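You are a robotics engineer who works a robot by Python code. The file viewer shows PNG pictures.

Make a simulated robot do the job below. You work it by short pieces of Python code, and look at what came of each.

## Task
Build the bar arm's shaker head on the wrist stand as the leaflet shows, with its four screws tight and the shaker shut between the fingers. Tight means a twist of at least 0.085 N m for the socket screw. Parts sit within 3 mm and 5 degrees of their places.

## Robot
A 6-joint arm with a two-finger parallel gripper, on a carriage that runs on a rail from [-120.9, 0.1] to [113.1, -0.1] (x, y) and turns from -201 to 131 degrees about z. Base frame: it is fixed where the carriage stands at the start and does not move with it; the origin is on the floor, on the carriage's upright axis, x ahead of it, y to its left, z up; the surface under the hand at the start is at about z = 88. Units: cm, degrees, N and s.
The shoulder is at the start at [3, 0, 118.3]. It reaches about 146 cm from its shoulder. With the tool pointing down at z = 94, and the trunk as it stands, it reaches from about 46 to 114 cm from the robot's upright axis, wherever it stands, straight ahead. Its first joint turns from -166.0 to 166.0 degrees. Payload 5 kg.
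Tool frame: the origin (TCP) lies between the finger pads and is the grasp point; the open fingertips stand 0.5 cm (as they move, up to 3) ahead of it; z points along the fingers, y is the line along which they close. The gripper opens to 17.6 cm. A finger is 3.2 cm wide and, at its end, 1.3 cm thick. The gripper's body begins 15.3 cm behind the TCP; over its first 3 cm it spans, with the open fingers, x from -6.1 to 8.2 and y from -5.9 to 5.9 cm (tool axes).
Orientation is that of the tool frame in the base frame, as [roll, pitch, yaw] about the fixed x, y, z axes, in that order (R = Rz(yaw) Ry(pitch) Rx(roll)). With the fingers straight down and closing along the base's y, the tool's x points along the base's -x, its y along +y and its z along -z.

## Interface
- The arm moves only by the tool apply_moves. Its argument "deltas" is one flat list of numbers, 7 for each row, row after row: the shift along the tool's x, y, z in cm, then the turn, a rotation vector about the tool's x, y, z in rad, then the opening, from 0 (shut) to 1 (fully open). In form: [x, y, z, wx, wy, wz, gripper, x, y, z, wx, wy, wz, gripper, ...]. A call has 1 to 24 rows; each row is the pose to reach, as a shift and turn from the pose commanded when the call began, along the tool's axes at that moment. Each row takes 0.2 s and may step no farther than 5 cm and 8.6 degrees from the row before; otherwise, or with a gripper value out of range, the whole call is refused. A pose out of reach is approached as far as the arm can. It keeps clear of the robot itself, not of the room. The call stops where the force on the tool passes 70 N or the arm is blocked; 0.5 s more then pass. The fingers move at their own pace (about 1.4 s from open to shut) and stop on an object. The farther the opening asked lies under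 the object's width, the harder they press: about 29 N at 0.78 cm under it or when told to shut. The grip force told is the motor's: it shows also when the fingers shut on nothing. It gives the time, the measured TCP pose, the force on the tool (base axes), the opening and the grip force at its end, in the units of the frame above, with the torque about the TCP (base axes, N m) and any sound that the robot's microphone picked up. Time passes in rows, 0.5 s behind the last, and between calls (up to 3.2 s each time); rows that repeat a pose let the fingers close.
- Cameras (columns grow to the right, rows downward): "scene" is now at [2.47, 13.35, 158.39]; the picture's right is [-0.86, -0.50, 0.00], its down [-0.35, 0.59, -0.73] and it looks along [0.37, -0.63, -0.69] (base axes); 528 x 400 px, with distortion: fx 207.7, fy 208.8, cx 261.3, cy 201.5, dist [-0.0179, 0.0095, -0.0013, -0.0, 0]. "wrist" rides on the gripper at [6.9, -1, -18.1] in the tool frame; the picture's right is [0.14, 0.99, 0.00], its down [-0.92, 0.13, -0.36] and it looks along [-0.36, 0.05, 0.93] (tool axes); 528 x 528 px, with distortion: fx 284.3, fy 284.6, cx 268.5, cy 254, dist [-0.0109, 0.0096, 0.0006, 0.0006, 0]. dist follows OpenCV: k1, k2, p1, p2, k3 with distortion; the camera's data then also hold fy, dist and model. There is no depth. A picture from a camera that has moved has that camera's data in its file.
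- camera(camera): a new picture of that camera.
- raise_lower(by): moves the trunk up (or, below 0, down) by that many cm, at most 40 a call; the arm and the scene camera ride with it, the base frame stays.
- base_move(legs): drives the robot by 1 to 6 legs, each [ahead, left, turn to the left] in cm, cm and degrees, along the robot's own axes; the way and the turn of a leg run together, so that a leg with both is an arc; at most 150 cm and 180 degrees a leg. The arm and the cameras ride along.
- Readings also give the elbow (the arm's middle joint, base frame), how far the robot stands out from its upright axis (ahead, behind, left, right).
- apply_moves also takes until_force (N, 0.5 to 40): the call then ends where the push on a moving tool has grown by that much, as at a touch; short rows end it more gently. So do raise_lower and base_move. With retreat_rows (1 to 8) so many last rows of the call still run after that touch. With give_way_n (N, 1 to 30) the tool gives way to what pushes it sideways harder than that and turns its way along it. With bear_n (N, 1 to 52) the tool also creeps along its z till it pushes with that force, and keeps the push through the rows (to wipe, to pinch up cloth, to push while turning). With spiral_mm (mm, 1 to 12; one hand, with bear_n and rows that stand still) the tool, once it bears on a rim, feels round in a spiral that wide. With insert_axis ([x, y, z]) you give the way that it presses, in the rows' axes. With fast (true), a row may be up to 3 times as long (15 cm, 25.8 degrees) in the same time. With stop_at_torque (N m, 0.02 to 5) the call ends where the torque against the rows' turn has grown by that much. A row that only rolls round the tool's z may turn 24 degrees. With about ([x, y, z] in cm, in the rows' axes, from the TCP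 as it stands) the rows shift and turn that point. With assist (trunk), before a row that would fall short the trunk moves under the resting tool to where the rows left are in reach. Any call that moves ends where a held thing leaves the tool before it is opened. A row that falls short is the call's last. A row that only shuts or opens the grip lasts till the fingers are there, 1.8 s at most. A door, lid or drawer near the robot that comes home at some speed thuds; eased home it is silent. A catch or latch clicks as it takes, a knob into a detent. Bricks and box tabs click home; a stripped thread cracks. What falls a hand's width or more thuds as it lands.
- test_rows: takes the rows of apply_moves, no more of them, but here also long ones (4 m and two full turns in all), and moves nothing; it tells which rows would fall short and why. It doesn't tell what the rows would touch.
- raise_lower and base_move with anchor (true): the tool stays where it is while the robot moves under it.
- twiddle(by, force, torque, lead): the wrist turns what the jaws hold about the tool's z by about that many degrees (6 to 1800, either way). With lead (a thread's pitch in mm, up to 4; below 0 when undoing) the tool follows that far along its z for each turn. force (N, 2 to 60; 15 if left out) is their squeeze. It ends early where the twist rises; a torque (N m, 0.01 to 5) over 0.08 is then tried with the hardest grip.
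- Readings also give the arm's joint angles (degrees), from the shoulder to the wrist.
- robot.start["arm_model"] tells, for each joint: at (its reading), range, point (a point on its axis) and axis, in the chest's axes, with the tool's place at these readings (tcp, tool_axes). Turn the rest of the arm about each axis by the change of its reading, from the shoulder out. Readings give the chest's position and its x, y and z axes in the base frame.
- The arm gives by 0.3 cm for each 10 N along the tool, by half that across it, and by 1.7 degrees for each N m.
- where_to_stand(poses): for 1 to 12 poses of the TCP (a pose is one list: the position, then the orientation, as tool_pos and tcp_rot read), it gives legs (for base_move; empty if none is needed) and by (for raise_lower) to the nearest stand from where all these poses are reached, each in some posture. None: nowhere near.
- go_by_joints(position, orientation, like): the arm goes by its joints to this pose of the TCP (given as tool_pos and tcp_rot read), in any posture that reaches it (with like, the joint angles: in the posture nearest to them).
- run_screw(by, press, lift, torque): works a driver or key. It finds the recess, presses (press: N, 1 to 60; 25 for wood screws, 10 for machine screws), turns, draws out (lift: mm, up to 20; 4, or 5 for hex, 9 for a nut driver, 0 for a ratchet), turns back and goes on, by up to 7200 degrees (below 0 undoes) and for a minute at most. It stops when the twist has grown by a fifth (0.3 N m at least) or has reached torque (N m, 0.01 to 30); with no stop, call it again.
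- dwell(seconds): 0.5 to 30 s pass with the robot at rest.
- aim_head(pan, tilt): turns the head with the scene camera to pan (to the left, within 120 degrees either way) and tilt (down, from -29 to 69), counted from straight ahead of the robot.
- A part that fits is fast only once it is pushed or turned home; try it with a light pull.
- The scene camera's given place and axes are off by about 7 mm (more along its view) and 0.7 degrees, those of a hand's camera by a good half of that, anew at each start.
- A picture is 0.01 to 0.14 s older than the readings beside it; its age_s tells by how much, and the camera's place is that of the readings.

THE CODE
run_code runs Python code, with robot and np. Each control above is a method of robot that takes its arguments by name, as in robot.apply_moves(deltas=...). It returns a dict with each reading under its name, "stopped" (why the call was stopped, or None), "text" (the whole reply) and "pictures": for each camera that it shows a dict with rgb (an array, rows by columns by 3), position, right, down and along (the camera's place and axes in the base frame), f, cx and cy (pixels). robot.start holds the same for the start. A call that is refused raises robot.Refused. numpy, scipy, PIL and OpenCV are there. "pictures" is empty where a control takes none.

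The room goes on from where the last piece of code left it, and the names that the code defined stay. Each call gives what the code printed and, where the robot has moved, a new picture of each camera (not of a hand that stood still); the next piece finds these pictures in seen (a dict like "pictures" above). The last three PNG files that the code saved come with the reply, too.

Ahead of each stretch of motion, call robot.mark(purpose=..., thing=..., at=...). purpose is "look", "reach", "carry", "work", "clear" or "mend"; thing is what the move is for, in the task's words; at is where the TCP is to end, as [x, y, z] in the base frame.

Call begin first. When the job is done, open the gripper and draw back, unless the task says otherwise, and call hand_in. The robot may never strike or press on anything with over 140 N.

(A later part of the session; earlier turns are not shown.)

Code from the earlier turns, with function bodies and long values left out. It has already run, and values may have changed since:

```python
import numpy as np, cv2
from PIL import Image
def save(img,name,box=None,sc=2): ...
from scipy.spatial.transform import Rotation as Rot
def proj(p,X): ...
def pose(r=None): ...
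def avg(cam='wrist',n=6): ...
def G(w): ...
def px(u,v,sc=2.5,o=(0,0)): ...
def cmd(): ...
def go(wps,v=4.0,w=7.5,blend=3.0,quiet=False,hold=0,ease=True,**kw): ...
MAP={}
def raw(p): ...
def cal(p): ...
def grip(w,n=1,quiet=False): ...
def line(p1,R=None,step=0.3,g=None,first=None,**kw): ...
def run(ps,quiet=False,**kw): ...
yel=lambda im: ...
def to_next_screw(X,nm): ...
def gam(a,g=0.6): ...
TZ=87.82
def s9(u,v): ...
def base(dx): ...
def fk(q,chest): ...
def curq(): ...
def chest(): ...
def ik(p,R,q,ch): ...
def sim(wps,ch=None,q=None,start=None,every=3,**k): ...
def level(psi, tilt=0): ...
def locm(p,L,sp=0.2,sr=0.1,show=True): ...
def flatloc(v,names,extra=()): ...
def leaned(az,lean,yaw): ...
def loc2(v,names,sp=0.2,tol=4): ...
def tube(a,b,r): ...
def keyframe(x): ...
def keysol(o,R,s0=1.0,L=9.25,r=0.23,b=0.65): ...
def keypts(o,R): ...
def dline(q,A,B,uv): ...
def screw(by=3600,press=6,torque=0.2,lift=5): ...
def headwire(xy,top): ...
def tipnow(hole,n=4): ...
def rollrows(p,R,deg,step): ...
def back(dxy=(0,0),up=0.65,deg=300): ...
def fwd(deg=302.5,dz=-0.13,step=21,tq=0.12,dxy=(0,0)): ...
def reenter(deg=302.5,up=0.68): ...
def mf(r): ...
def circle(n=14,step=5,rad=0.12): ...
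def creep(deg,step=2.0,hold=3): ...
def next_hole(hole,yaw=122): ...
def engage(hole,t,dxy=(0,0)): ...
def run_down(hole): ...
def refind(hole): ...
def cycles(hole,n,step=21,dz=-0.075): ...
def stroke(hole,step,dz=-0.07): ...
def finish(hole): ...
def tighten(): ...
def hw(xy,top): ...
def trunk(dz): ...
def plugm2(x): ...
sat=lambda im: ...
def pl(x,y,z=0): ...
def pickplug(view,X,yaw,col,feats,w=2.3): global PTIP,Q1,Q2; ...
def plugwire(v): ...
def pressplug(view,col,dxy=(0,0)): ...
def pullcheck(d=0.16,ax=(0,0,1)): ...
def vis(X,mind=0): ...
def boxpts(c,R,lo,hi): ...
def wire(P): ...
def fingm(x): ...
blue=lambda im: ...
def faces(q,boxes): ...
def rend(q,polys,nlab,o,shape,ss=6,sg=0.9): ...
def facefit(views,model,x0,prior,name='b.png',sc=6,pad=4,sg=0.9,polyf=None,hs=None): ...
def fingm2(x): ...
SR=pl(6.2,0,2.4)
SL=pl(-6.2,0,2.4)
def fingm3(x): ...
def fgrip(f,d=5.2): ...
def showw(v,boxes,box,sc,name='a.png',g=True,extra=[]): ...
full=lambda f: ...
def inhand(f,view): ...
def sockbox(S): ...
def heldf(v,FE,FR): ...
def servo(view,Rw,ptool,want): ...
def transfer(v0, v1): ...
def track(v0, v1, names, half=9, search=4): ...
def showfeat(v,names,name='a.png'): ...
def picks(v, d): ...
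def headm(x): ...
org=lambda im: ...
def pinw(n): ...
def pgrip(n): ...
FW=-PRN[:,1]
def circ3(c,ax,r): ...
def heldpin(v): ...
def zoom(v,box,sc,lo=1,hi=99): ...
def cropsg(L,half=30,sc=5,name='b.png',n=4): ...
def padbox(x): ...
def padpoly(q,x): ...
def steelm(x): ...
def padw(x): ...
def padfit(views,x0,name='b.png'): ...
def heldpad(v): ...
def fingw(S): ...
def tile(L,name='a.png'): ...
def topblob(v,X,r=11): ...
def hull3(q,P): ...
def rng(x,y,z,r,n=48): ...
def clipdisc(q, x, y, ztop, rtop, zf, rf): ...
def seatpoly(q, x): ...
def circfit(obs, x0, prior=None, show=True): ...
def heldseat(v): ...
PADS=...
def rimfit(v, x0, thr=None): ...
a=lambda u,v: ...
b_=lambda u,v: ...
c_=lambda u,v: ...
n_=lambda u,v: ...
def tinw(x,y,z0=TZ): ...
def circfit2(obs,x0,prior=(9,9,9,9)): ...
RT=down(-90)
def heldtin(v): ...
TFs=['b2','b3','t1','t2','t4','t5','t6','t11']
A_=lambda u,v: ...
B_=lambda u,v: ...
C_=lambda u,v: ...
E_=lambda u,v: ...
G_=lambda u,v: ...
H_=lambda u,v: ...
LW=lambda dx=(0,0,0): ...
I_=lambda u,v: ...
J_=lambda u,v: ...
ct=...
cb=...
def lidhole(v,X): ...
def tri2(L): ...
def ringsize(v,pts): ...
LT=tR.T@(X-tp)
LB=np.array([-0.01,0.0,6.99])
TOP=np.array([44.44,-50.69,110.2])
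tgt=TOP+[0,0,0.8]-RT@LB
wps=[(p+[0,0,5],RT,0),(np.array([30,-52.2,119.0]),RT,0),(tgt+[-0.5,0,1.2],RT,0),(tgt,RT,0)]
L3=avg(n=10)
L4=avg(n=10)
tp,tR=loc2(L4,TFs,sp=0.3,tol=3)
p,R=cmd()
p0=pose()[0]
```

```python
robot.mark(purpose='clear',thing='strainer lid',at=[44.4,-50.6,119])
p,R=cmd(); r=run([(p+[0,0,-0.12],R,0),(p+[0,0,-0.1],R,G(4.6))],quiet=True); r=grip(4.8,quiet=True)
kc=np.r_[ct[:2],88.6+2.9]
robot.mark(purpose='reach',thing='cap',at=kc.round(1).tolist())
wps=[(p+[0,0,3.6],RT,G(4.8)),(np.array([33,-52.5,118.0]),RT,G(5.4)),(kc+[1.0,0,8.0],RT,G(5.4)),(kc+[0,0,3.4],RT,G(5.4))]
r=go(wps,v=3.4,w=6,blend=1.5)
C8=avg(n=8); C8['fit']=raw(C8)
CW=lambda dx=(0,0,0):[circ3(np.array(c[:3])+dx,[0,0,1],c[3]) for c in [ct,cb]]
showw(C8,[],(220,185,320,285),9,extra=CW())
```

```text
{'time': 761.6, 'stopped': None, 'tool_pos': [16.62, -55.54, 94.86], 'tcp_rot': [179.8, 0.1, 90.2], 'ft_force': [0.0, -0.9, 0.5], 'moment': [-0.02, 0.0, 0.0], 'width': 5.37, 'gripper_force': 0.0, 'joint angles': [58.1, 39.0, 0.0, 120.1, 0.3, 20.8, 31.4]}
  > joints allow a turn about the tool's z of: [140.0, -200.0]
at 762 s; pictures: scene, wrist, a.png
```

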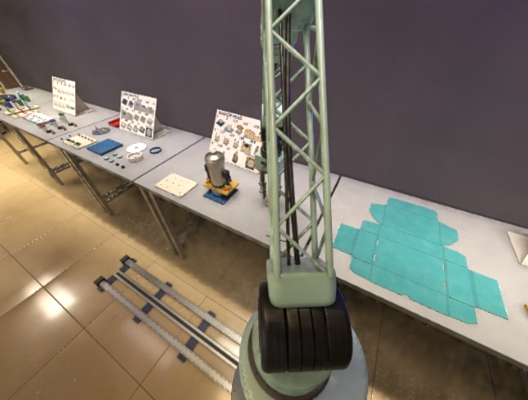

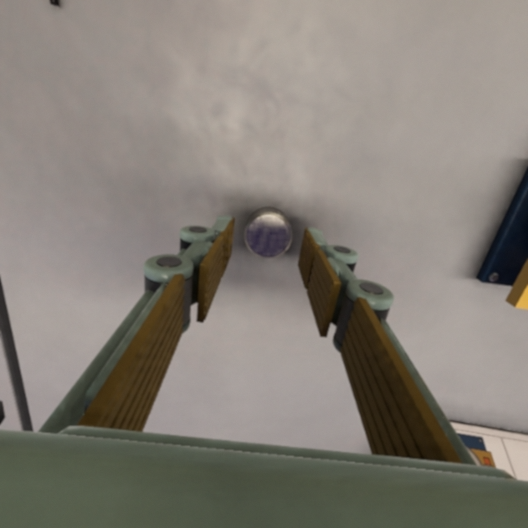

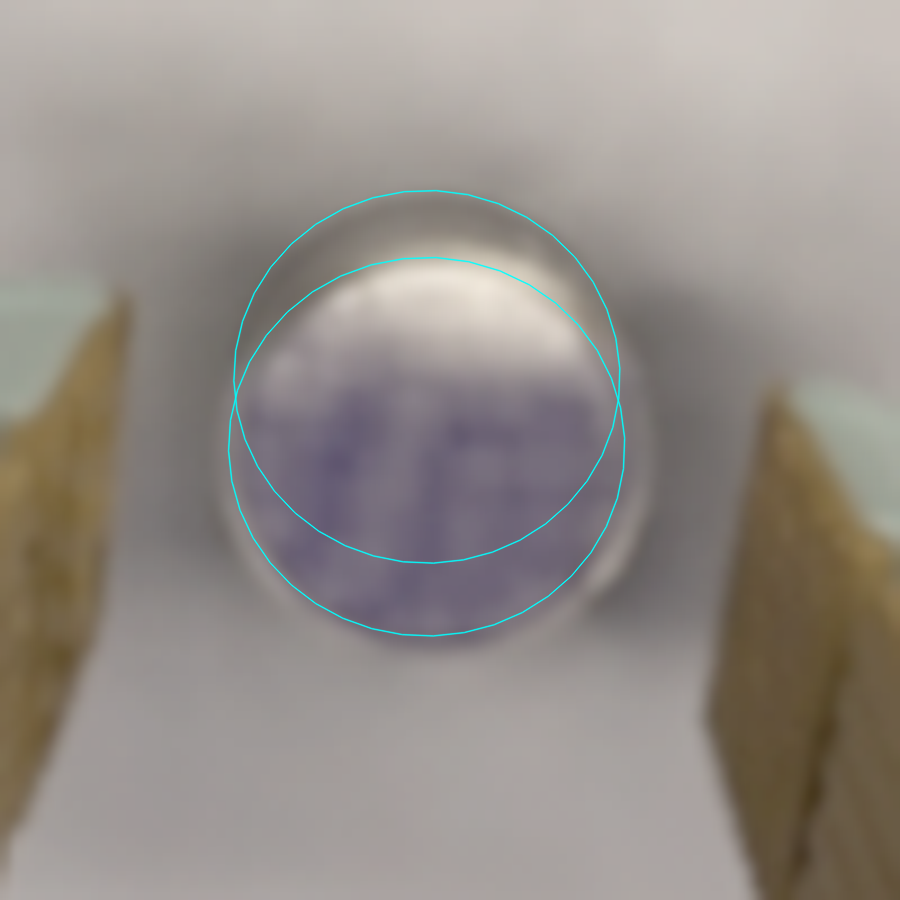

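```python
kc=np.r_[ct[:2]+[0.09,-0.04],88.6+2.9]
pc,Rq=servo(C8,RT,np.zeros(3),kc); p,R=cmd()
r=go([(np.r_[pc[:2],p[2]-1.0],Rq,G(5.2)),(pc,Rq,G(5.0))],v=1.3,blend=0.5,quiet=True)
r=grip(3.4,quiet=True); r=grip(0)
C9=avg(n=16); C9['fit']=raw(C9)
Image.fromarray(zoom(C9,(227,200,307,285),11)).save('a.png')
```

```text
{'time': 763.8, 'stopped': None, 'tool_pos': [16.69, -55.63, 91.61], 'tcp_rot': [179.9, 0.0, 89.7], 'ft_force': [-0.8, -0.7, -0.3], 'moment': [0.01, -0.02, -0.01], 'width': 3.99, 'gripper_force': 28.0, 'joint angles': [58.0, 41.8, 0.0, 120.2, 0.2, 18.0, 32.1]}
  > mean force: [-0.11, 0.55, -0.02]
  > joints allow a turn about the tool's z of: [140.0, -200.0]
at 764 s; pictures: scene, wrist, a.png
```

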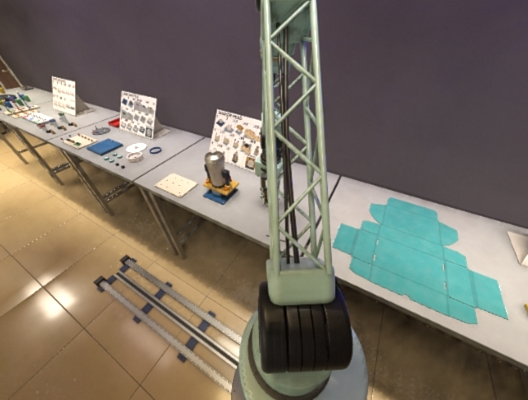

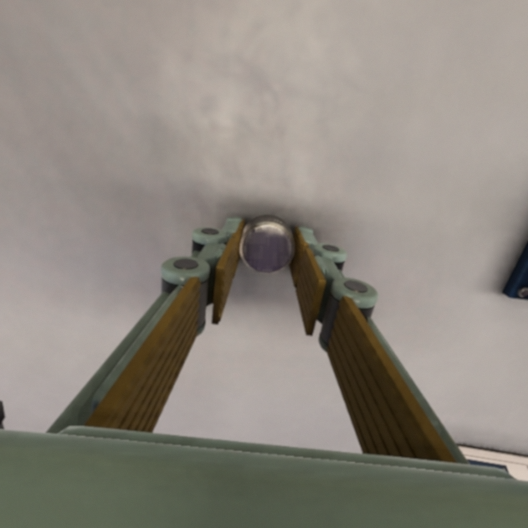

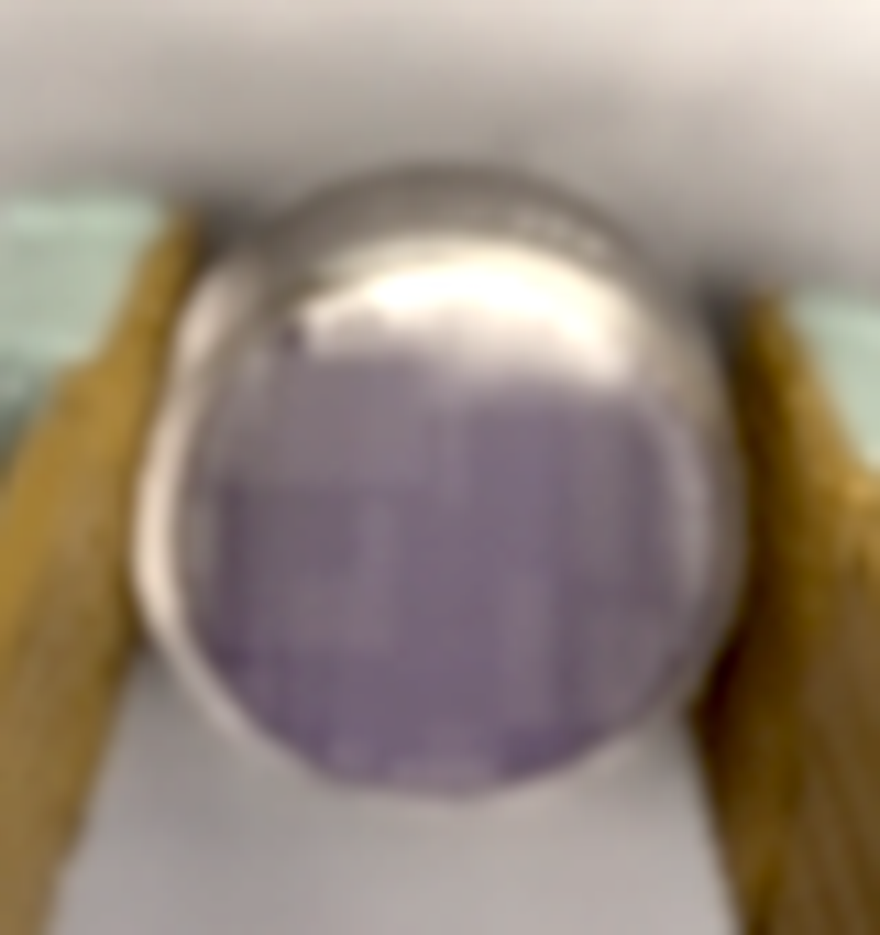

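```python
O=(227,200)
c1=circfit2([(C9,px(u,v,11,O)) for u,v in [(440,160),(320,190),(570,200)]],[kc[0],kc[1],TZ,1.97],prior=[9,9,0.01,0.01])
c2=circfit2([(C9,px(u,v,11,O)) for u,v in [(133,540),(200,712),(440,815),(620,762),(750,520),(160,640)]],[kc[0],kc[1],89.95,1.97],prior=[9,9,0.3,0.01])
tp,tR=raw(C9); print(tR.T@(c1[:3]-tp),tR.T@(c2[:3]-tp))
CB=tR.T@(np.r_[(c1[:2]+c2[:2])/2,TZ]-tp); CB[1]=0; print(CB)
NK=np.array([44.43,-50.66,114.17])
tgt=NK+[0,0,0.8]-RT@CB
robot.mark(purpose='carry',thing='cap',at=[44.43,-50.66,116.6])
p,R=cmd()
wps=[(p+[0,0,6],RT,0),(np.array([34.5,-52.4,119.5]),RT,0),(tgt+[-0.5,0,1.2],RT,0),(tgt,RT,0)]
r=go(wps,v=3.2,w=6,blend=1.5,hold=1)
C10=avg(n=12); C10['fit']=raw(C10); tp,tR=loc2(C10,TFs,sp=0.3,tol=4); print('cap bottom',tp+tR@CB,NK,np.degrees(Rot.from_matrix(tR@RT.T).as_rotvec()))
LP=lambda c:[circ3(np.r_[c[:2],108.94+h],[0,0,1],r_) for h,r_ in [(0,4.78),(1.5,4.75),(2.6,4.24),(4.0,2.42)]]
showw(C10,[],(195,150,345,300),7,extra=LP(NK))
showw(L4,[],(195,150,345,300),7,extra=LP(L4['fit'][0]+L4['fit'][1]@LB),name='b.png')
```

```text
[ 16.55 -55.56  87.82   1.97] rms px 0.2340103136136417
[ 16.57 -55.36  90.63   1.97] rms px 0.1851694502620182
[ 0.01 -0.06  3.75] [ 0.21 -0.04  0.95]
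[0.11 0.   3.75]
{'time': 767.5, 'stopped': None, 'tool_pos': [44.41, -50.69, 118.74], 'tcp_rot': [179.9, 0.1, 90.1], 'ft_force': [-0.1, -0.4, 0.1], 'moment': [-0.04, -0.04, -0.03], 'width': 3.99, 'gripper_force': 27.9, 'joint angles': [39.1, 32.9, 0.0, 91.5, 0.1, 55.6, 50.6]}
  > joints allow a turn about the tool's z of: [120.0, -220.0]
['b2', 'b3', 't1', 't2', 't4', 't5', 't6', 't11']
fit [ 44.44 -50.72 118.82] d [0.05 0.04 0.05] [ 0.01  0.   -0.01] [0.09 0.27 0.07 0.06 0.05 0.04 0.07 0.04]
cap bottom [ 44.44 -50.6  115.07] [ 44.43 -50.66 114.17] [-0.05 -0.09  0.2 ]
at 768 s; pictures: scene, wrist, a.png, b.png
```

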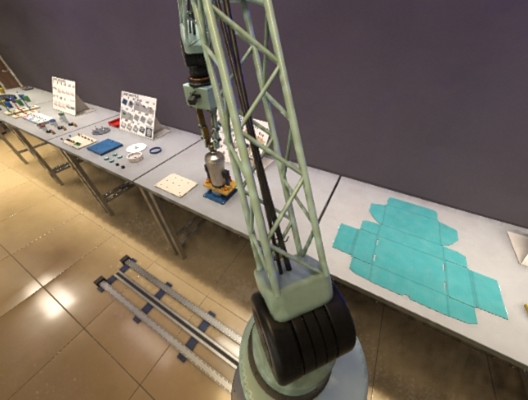

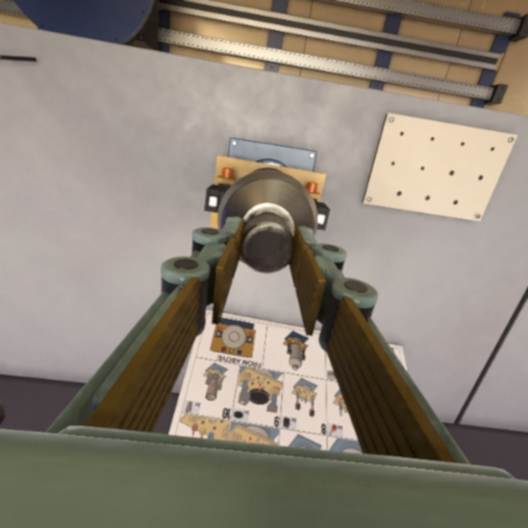

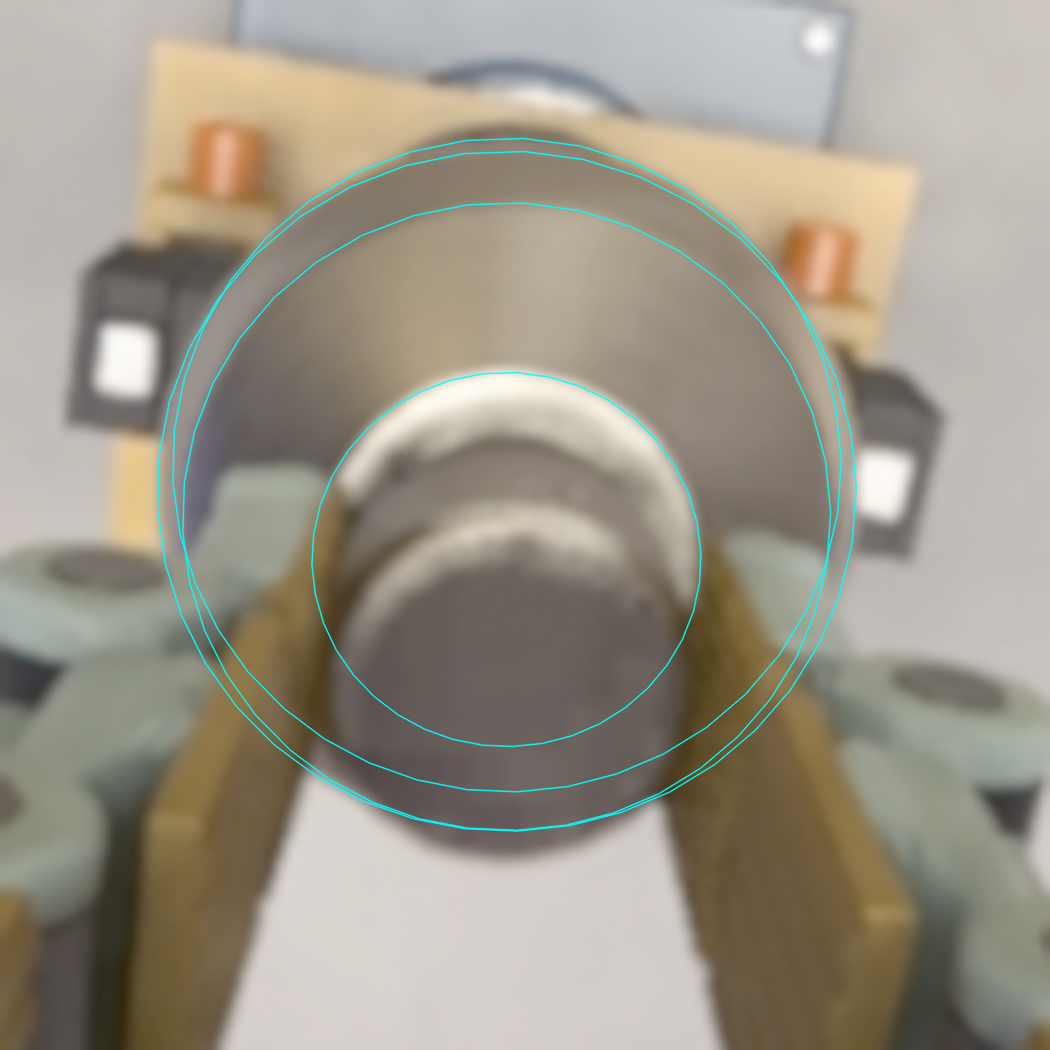

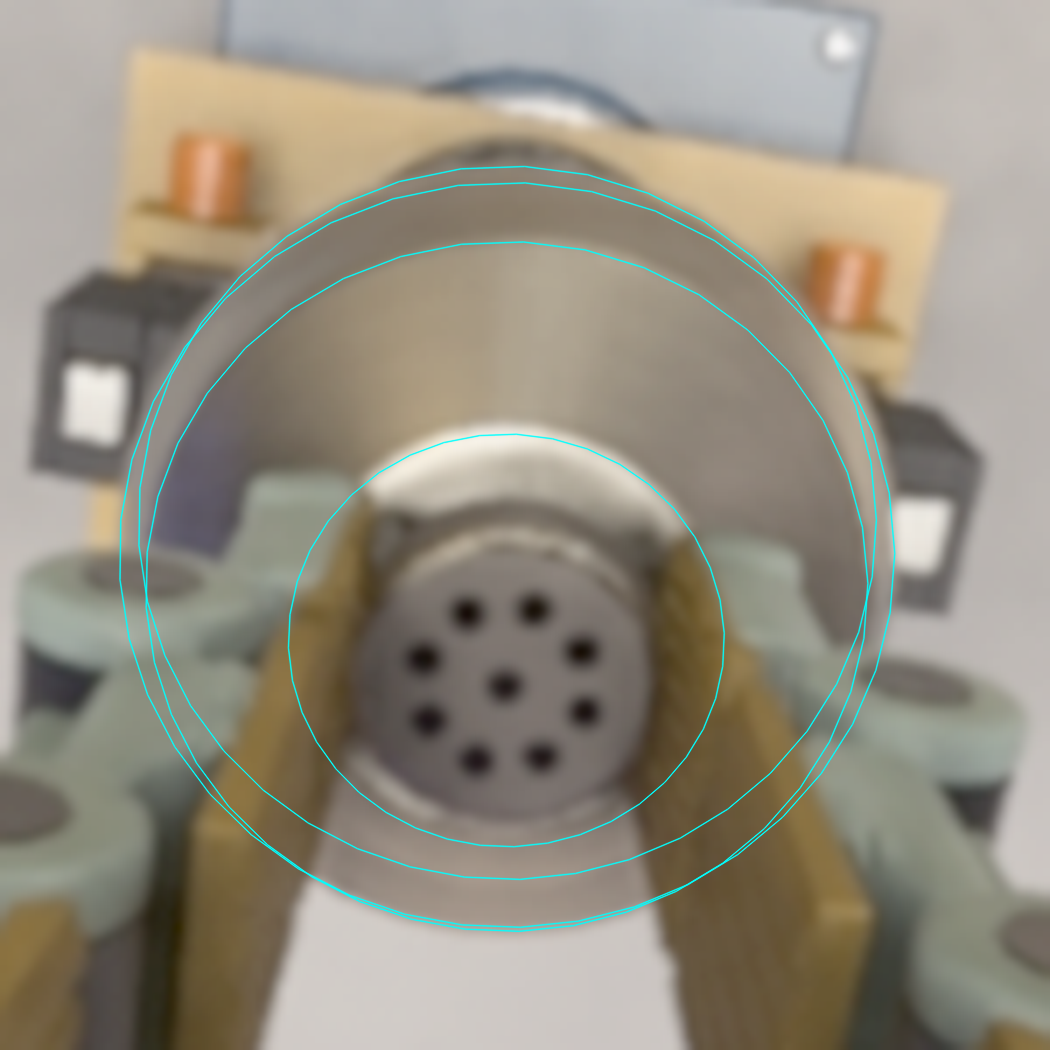

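```python
CB=np.array([0,0,3.75]); tp,tR=C10['fit']; print(tp+tR@CB)
robot.mark(purpose='work',thing='cap',at=[44.45,-50.7,116.7])
p,R=cmd(); p0=pose()[0]
r=line(p+[0.01,0.01,-3.0],step=0.15,until_force=8); print(pose()[0]-p0)
C11=avg(n=10); transfer(C10,C11); tp,tR=loc2(C11,TFs,sp=0.3,tol=3); print('cap bottom',tp+tR@CB)
Image.fromarray(np.hstack([zoom(v,(200,150,340,300),5) for v in [C10,C11]])).save('a.png')
```

```text
[ 44.44 -50.72 115.07]
{'time': 771.8, 'stopped': "stopped in row 19: the force on the tool changed by as much as was asked; the commanded pose now lies on the row's line, as far along as the tool got", 'tool_pos': [44.54, -50.71, 116.51], 'tcp_rot': [180.0, 0.0, 90.1], 'ft_force': [-0.1, 0.2, -1.9], 'moment': [0.0, 0.01, 0.01], 'width': 3.99, 'gripper_force': 28.0, 'joint angles': [39.1, 33.9, 0.0, 92.5, 0.1, 53.6, 50.7]}
  > joints allow a turn about the tool's z of: [120.0, -220.0]
  > heard: snap
  > stopped in row 19: the force on the tool changed by as much as was asked; the commanded pose now lies on the row's line, as far along as the tool got
[ 0.13 -0.02 -2.23]
['b2', 'b3', 't1', 't2', 't4', 't5', 't6', 't11']
fit [ 44.51 -50.7  116.52] d [ 0.06  0.01 -0.01] [ 0.01  0.01 -0.02] [0.08 0.22 0.04 0.16 0.08 0.05 0.04 0.07]
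cap bottom [ 44.51 -50.7  112.77]
at 772 s; pictures: scene, wrist, a.png
```

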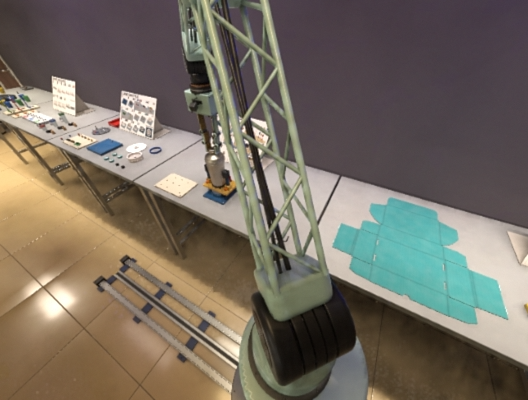

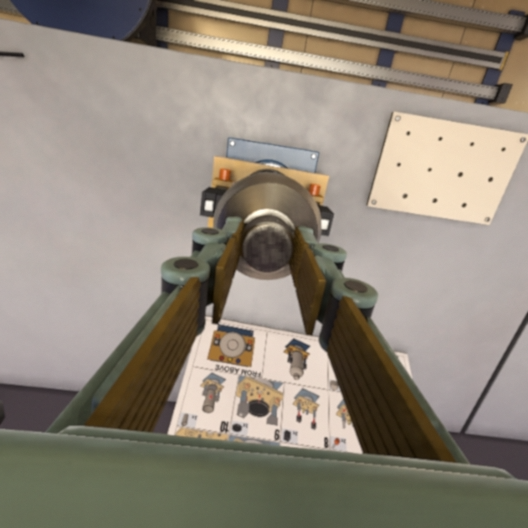

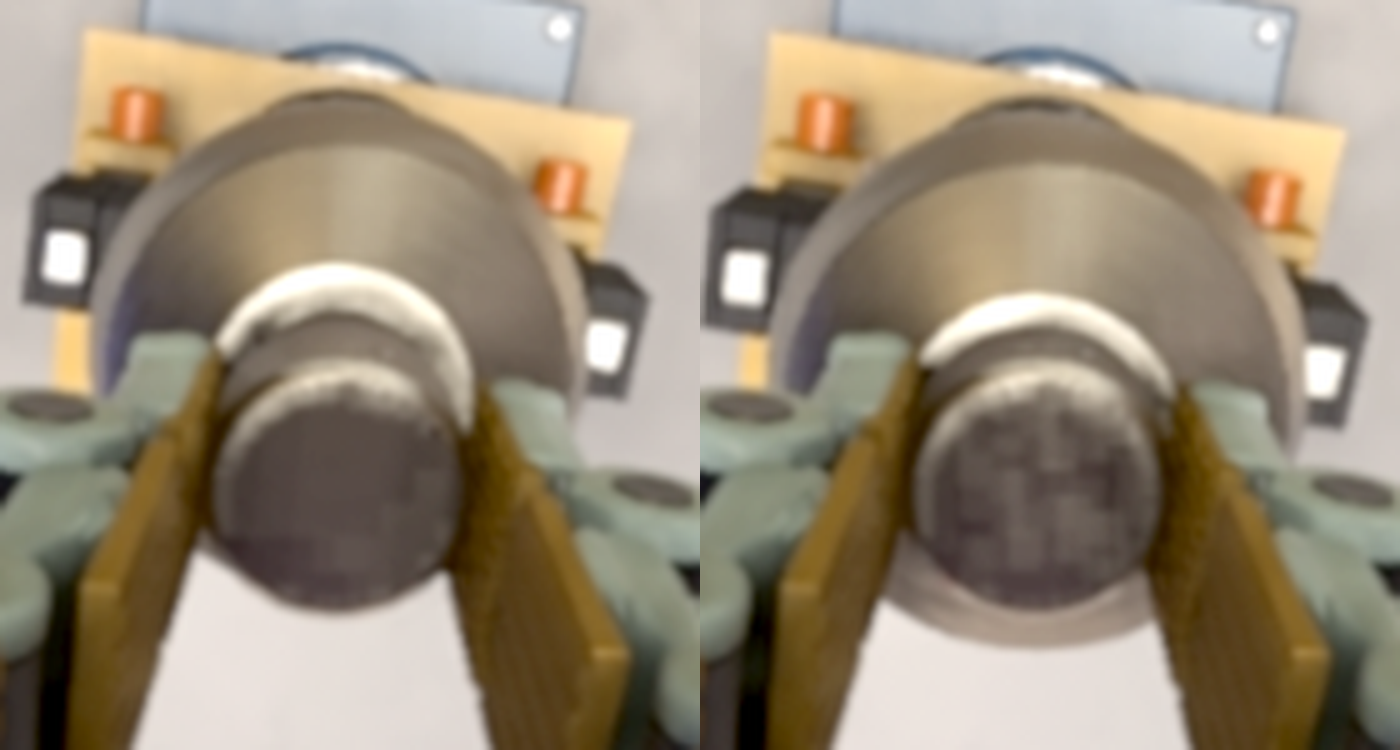

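```python
p,R=cmd(); p0=pose()[0]
r=line(p+[0,0,-0.8],step=0.12,until_force=12); print(pose()[0]-p0)
f=pullcheck(0.16)
```

```text
{'time': 773.6, 'stopped': "stopped in row 7: the force on the tool changed by as much as was asked; the commanded pose now lies on the row's line, as far along as the tool got", 'tool_pos': [44.53, -50.7, 116.5], 'tcp_rot': [180.0, 0.1, 90.1], 'ft_force': [-0.4, -0.5, 0.1], 'moment': [-0.02, 0.01, 0.03], 'width': 3.99, 'gripper_force': 28.2, 'joint angles': [39.1, 33.9, 0.0, 92.6, 0.1, 53.5, 50.7]}
  > joints allow a turn about the tool's z of: [120.0, -220.0]
  > stopped in row 7: the force on the tool changed by as much as was asked; the commanded pose now lies on the row's line, as far along as the tool got
[-0.01  0.01 -0.01]
pull [-0.14  0.35 -2.66] [0.01 0.   0.01]
at 774 s; pictures: scene, wrist
```

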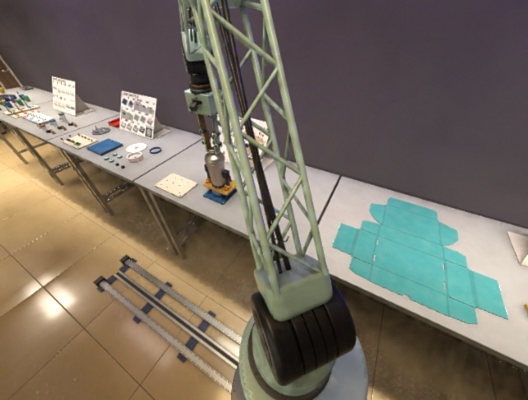

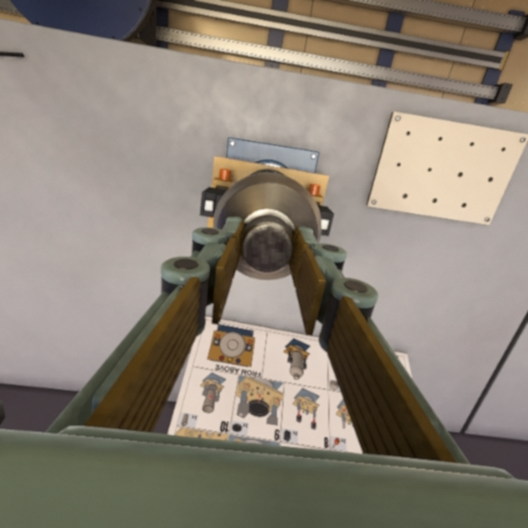

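```python
robot.mark(purpose='clear',thing='shaker head',at=[44.4,-31,120])
p,R=cmd(); r=run([(p+[0,0,-0.14],R,0),(p+[0,0,-0.12],R,G(5.4))],quiet=True); r=grip(6.0,quiet=True)
wps=[(p+[0,0,4.5],RT,G(8)),(np.array([44.4,-41,122.0]),level(-90,75),1.0),(np.array([44.4,-31,119.0]),level(-90,58),1.0)]
sim(wps,v=3,w=5,blend=1.5)
r=go(wps,v=3,w=5,blend=1.5)
Z1=avg(n=12); Z1['fit']=raw(Z1); print(loc2(Z1,TFs+['tb1','tb2'],sp=0.4,tol=5))
uv=proj(cal(Z1),np.array([44.4,-50.7,101]))[0].round().astype(int); bx=(uv[0]-75,uv[1]-105,uv[0]+75,uv[1]+95)
save(gam(Z1['rgb']),'a.png',bx,5)
c=[44.45,-50.7]
showw(Z1,PADS+sockbox(SL)[:1]+sockbox(SR)[:1],bx,5,name='b.png',extra=LP(np.array(c))[:2]+[circ3(c+[115.05],[0,0,1],1.97),circ3(c+[95.56],[0,0,1],3.87),circ3(MAP['cL']+1.3*FW,FW,0.7),circ3(MAP['cR']+1.3*FW,FW,0.7)])
```

```text
0 [ 44.4 -50.8 118.1] [39. 33. 92.  0. 55. 51.] step 2 
3 [ 44.4 -50.2 121.2] [38. 32. 90. -1. 59. 42.] step 4 
6 [ 44.4 -49.4 121.3] [37. 32. 89. -3. 60. 30.] step 4 
9 [ 44.4 -48.6 121.3] [36. 32. 90. -5. 61. 17.] step 4 
12 [ 44.4 -47.8 121.4] [35. 32. 90. -7. 61.  5.] step 4 
15 [ 44.4 -47.  121.5] [34. 32. 91. -9. 61. -7.] step 4 
18 [ 44.4 -46.2 121.5] [ 32.  31.  92. -11.  60. -20.] step 4 
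21 [ 44.4 -45.4 121.6] [ 31.  30.  94. -13.  59. -32.] step 4 
24 [ 44.4 -44.6 121.7] [ 30.  29.  96. -15.  57. -44.] step 4 
27 [ 44.4 -43.8 121.8] [ 29.  28.  97. -17.  55. -57.] step 4 
30 [ 44.4 -43.  121.8] [ 28.  27. 100. -18.  52. -70.] step 4 
33 [ 44.4 -42.2 121.9] [ 28.  26. 102. -19.  50. -83.] step 4 
36 [ 44.4 -41.4 122. ] [ 28.  25. 104. -19.  47. -97.] step 5 
39 [ 44.4 -37.2 120.9] [ 22.  23. 110. -30.  43. -90.] step 11 
42 [ 44.4 -31.  119. ] [ 12.  24. 116. -49.  44. -65.] step 4 
max step 11.634388896628693
{'time': 785.3, 'stopped': None, 'tool_pos': [44.37, -30.91, 119.14], 'tcp_rot': [-179.7, -32.4, -90.0], 'ft_force': [0.0, -0.7, 0.4], 'moment': [0.04, -0.02, 0.02], 'width': 17.44, 'gripper_force': 0.1, 'joint angles': [11.8, 23.6, 0.0, 116.6, -49.2, 43.8, -64.2]}
  > joints allow a turn about the tool's z of: [230.0, -100.0]
['b2', 'b3', 't1', 't2', 't4', 't5', 't6', 'tb2']
fit [ 44.42 -30.84 119.01] d [-0.05  0.11 -0.11] [ 0.02  0.01 -0.07] [0.08 0.11 0.05 0.01 0.11 0.08 0.08 3.07]
(array([ 44.42, -30.84, 119.01]), array([[-0.  , -1.  ,  0.  ],
       [-0.84,  0.  , -0.54],
       [ 0.54, -0.  , -0.84]]))
at 785 s; pictures: scene, wrist, a.png, b.png
```

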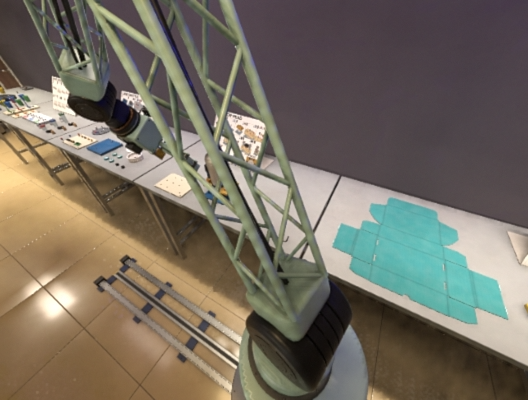

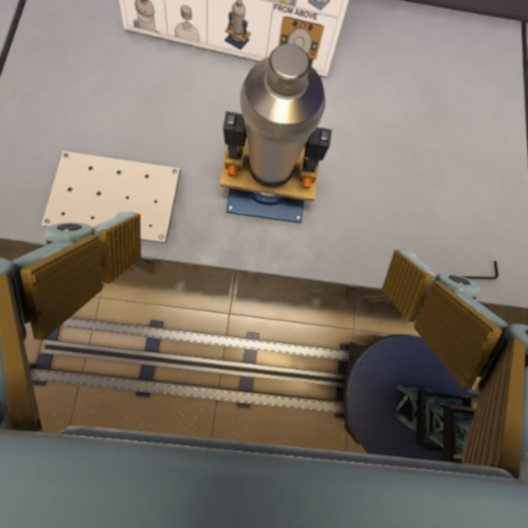

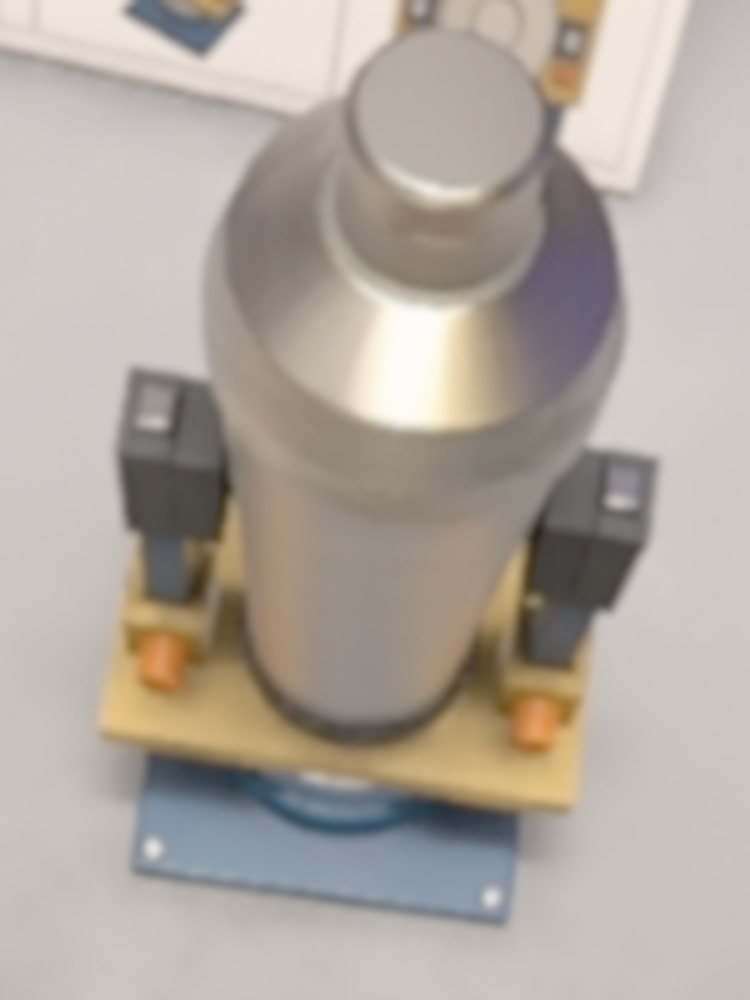

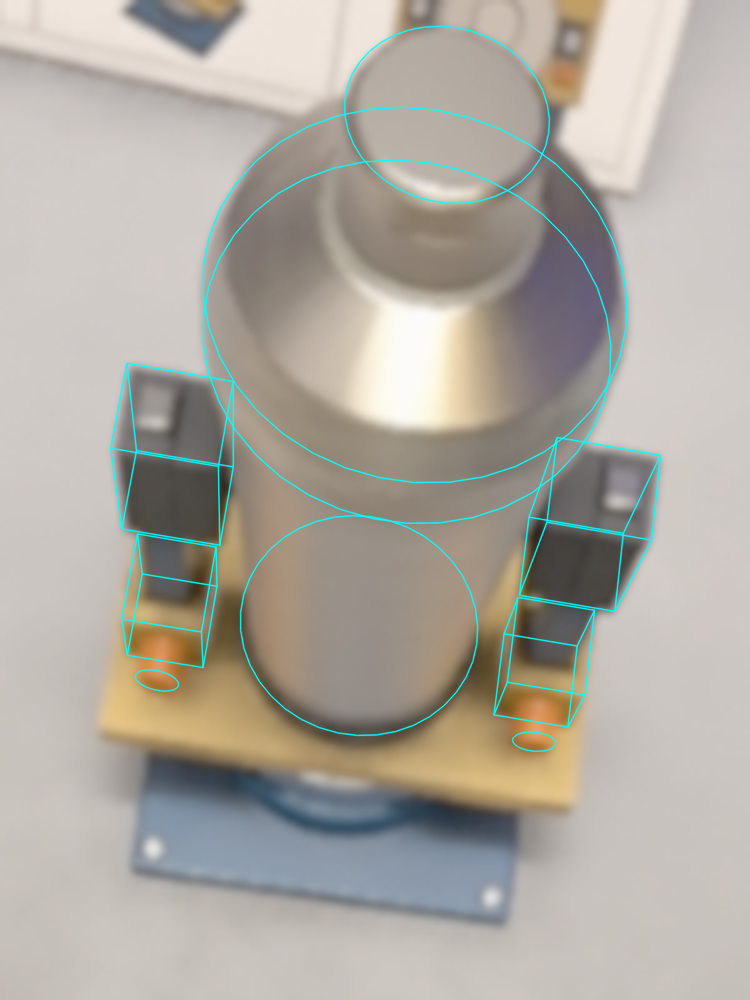

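Request:
hand_in()

```text
Handed in.
```

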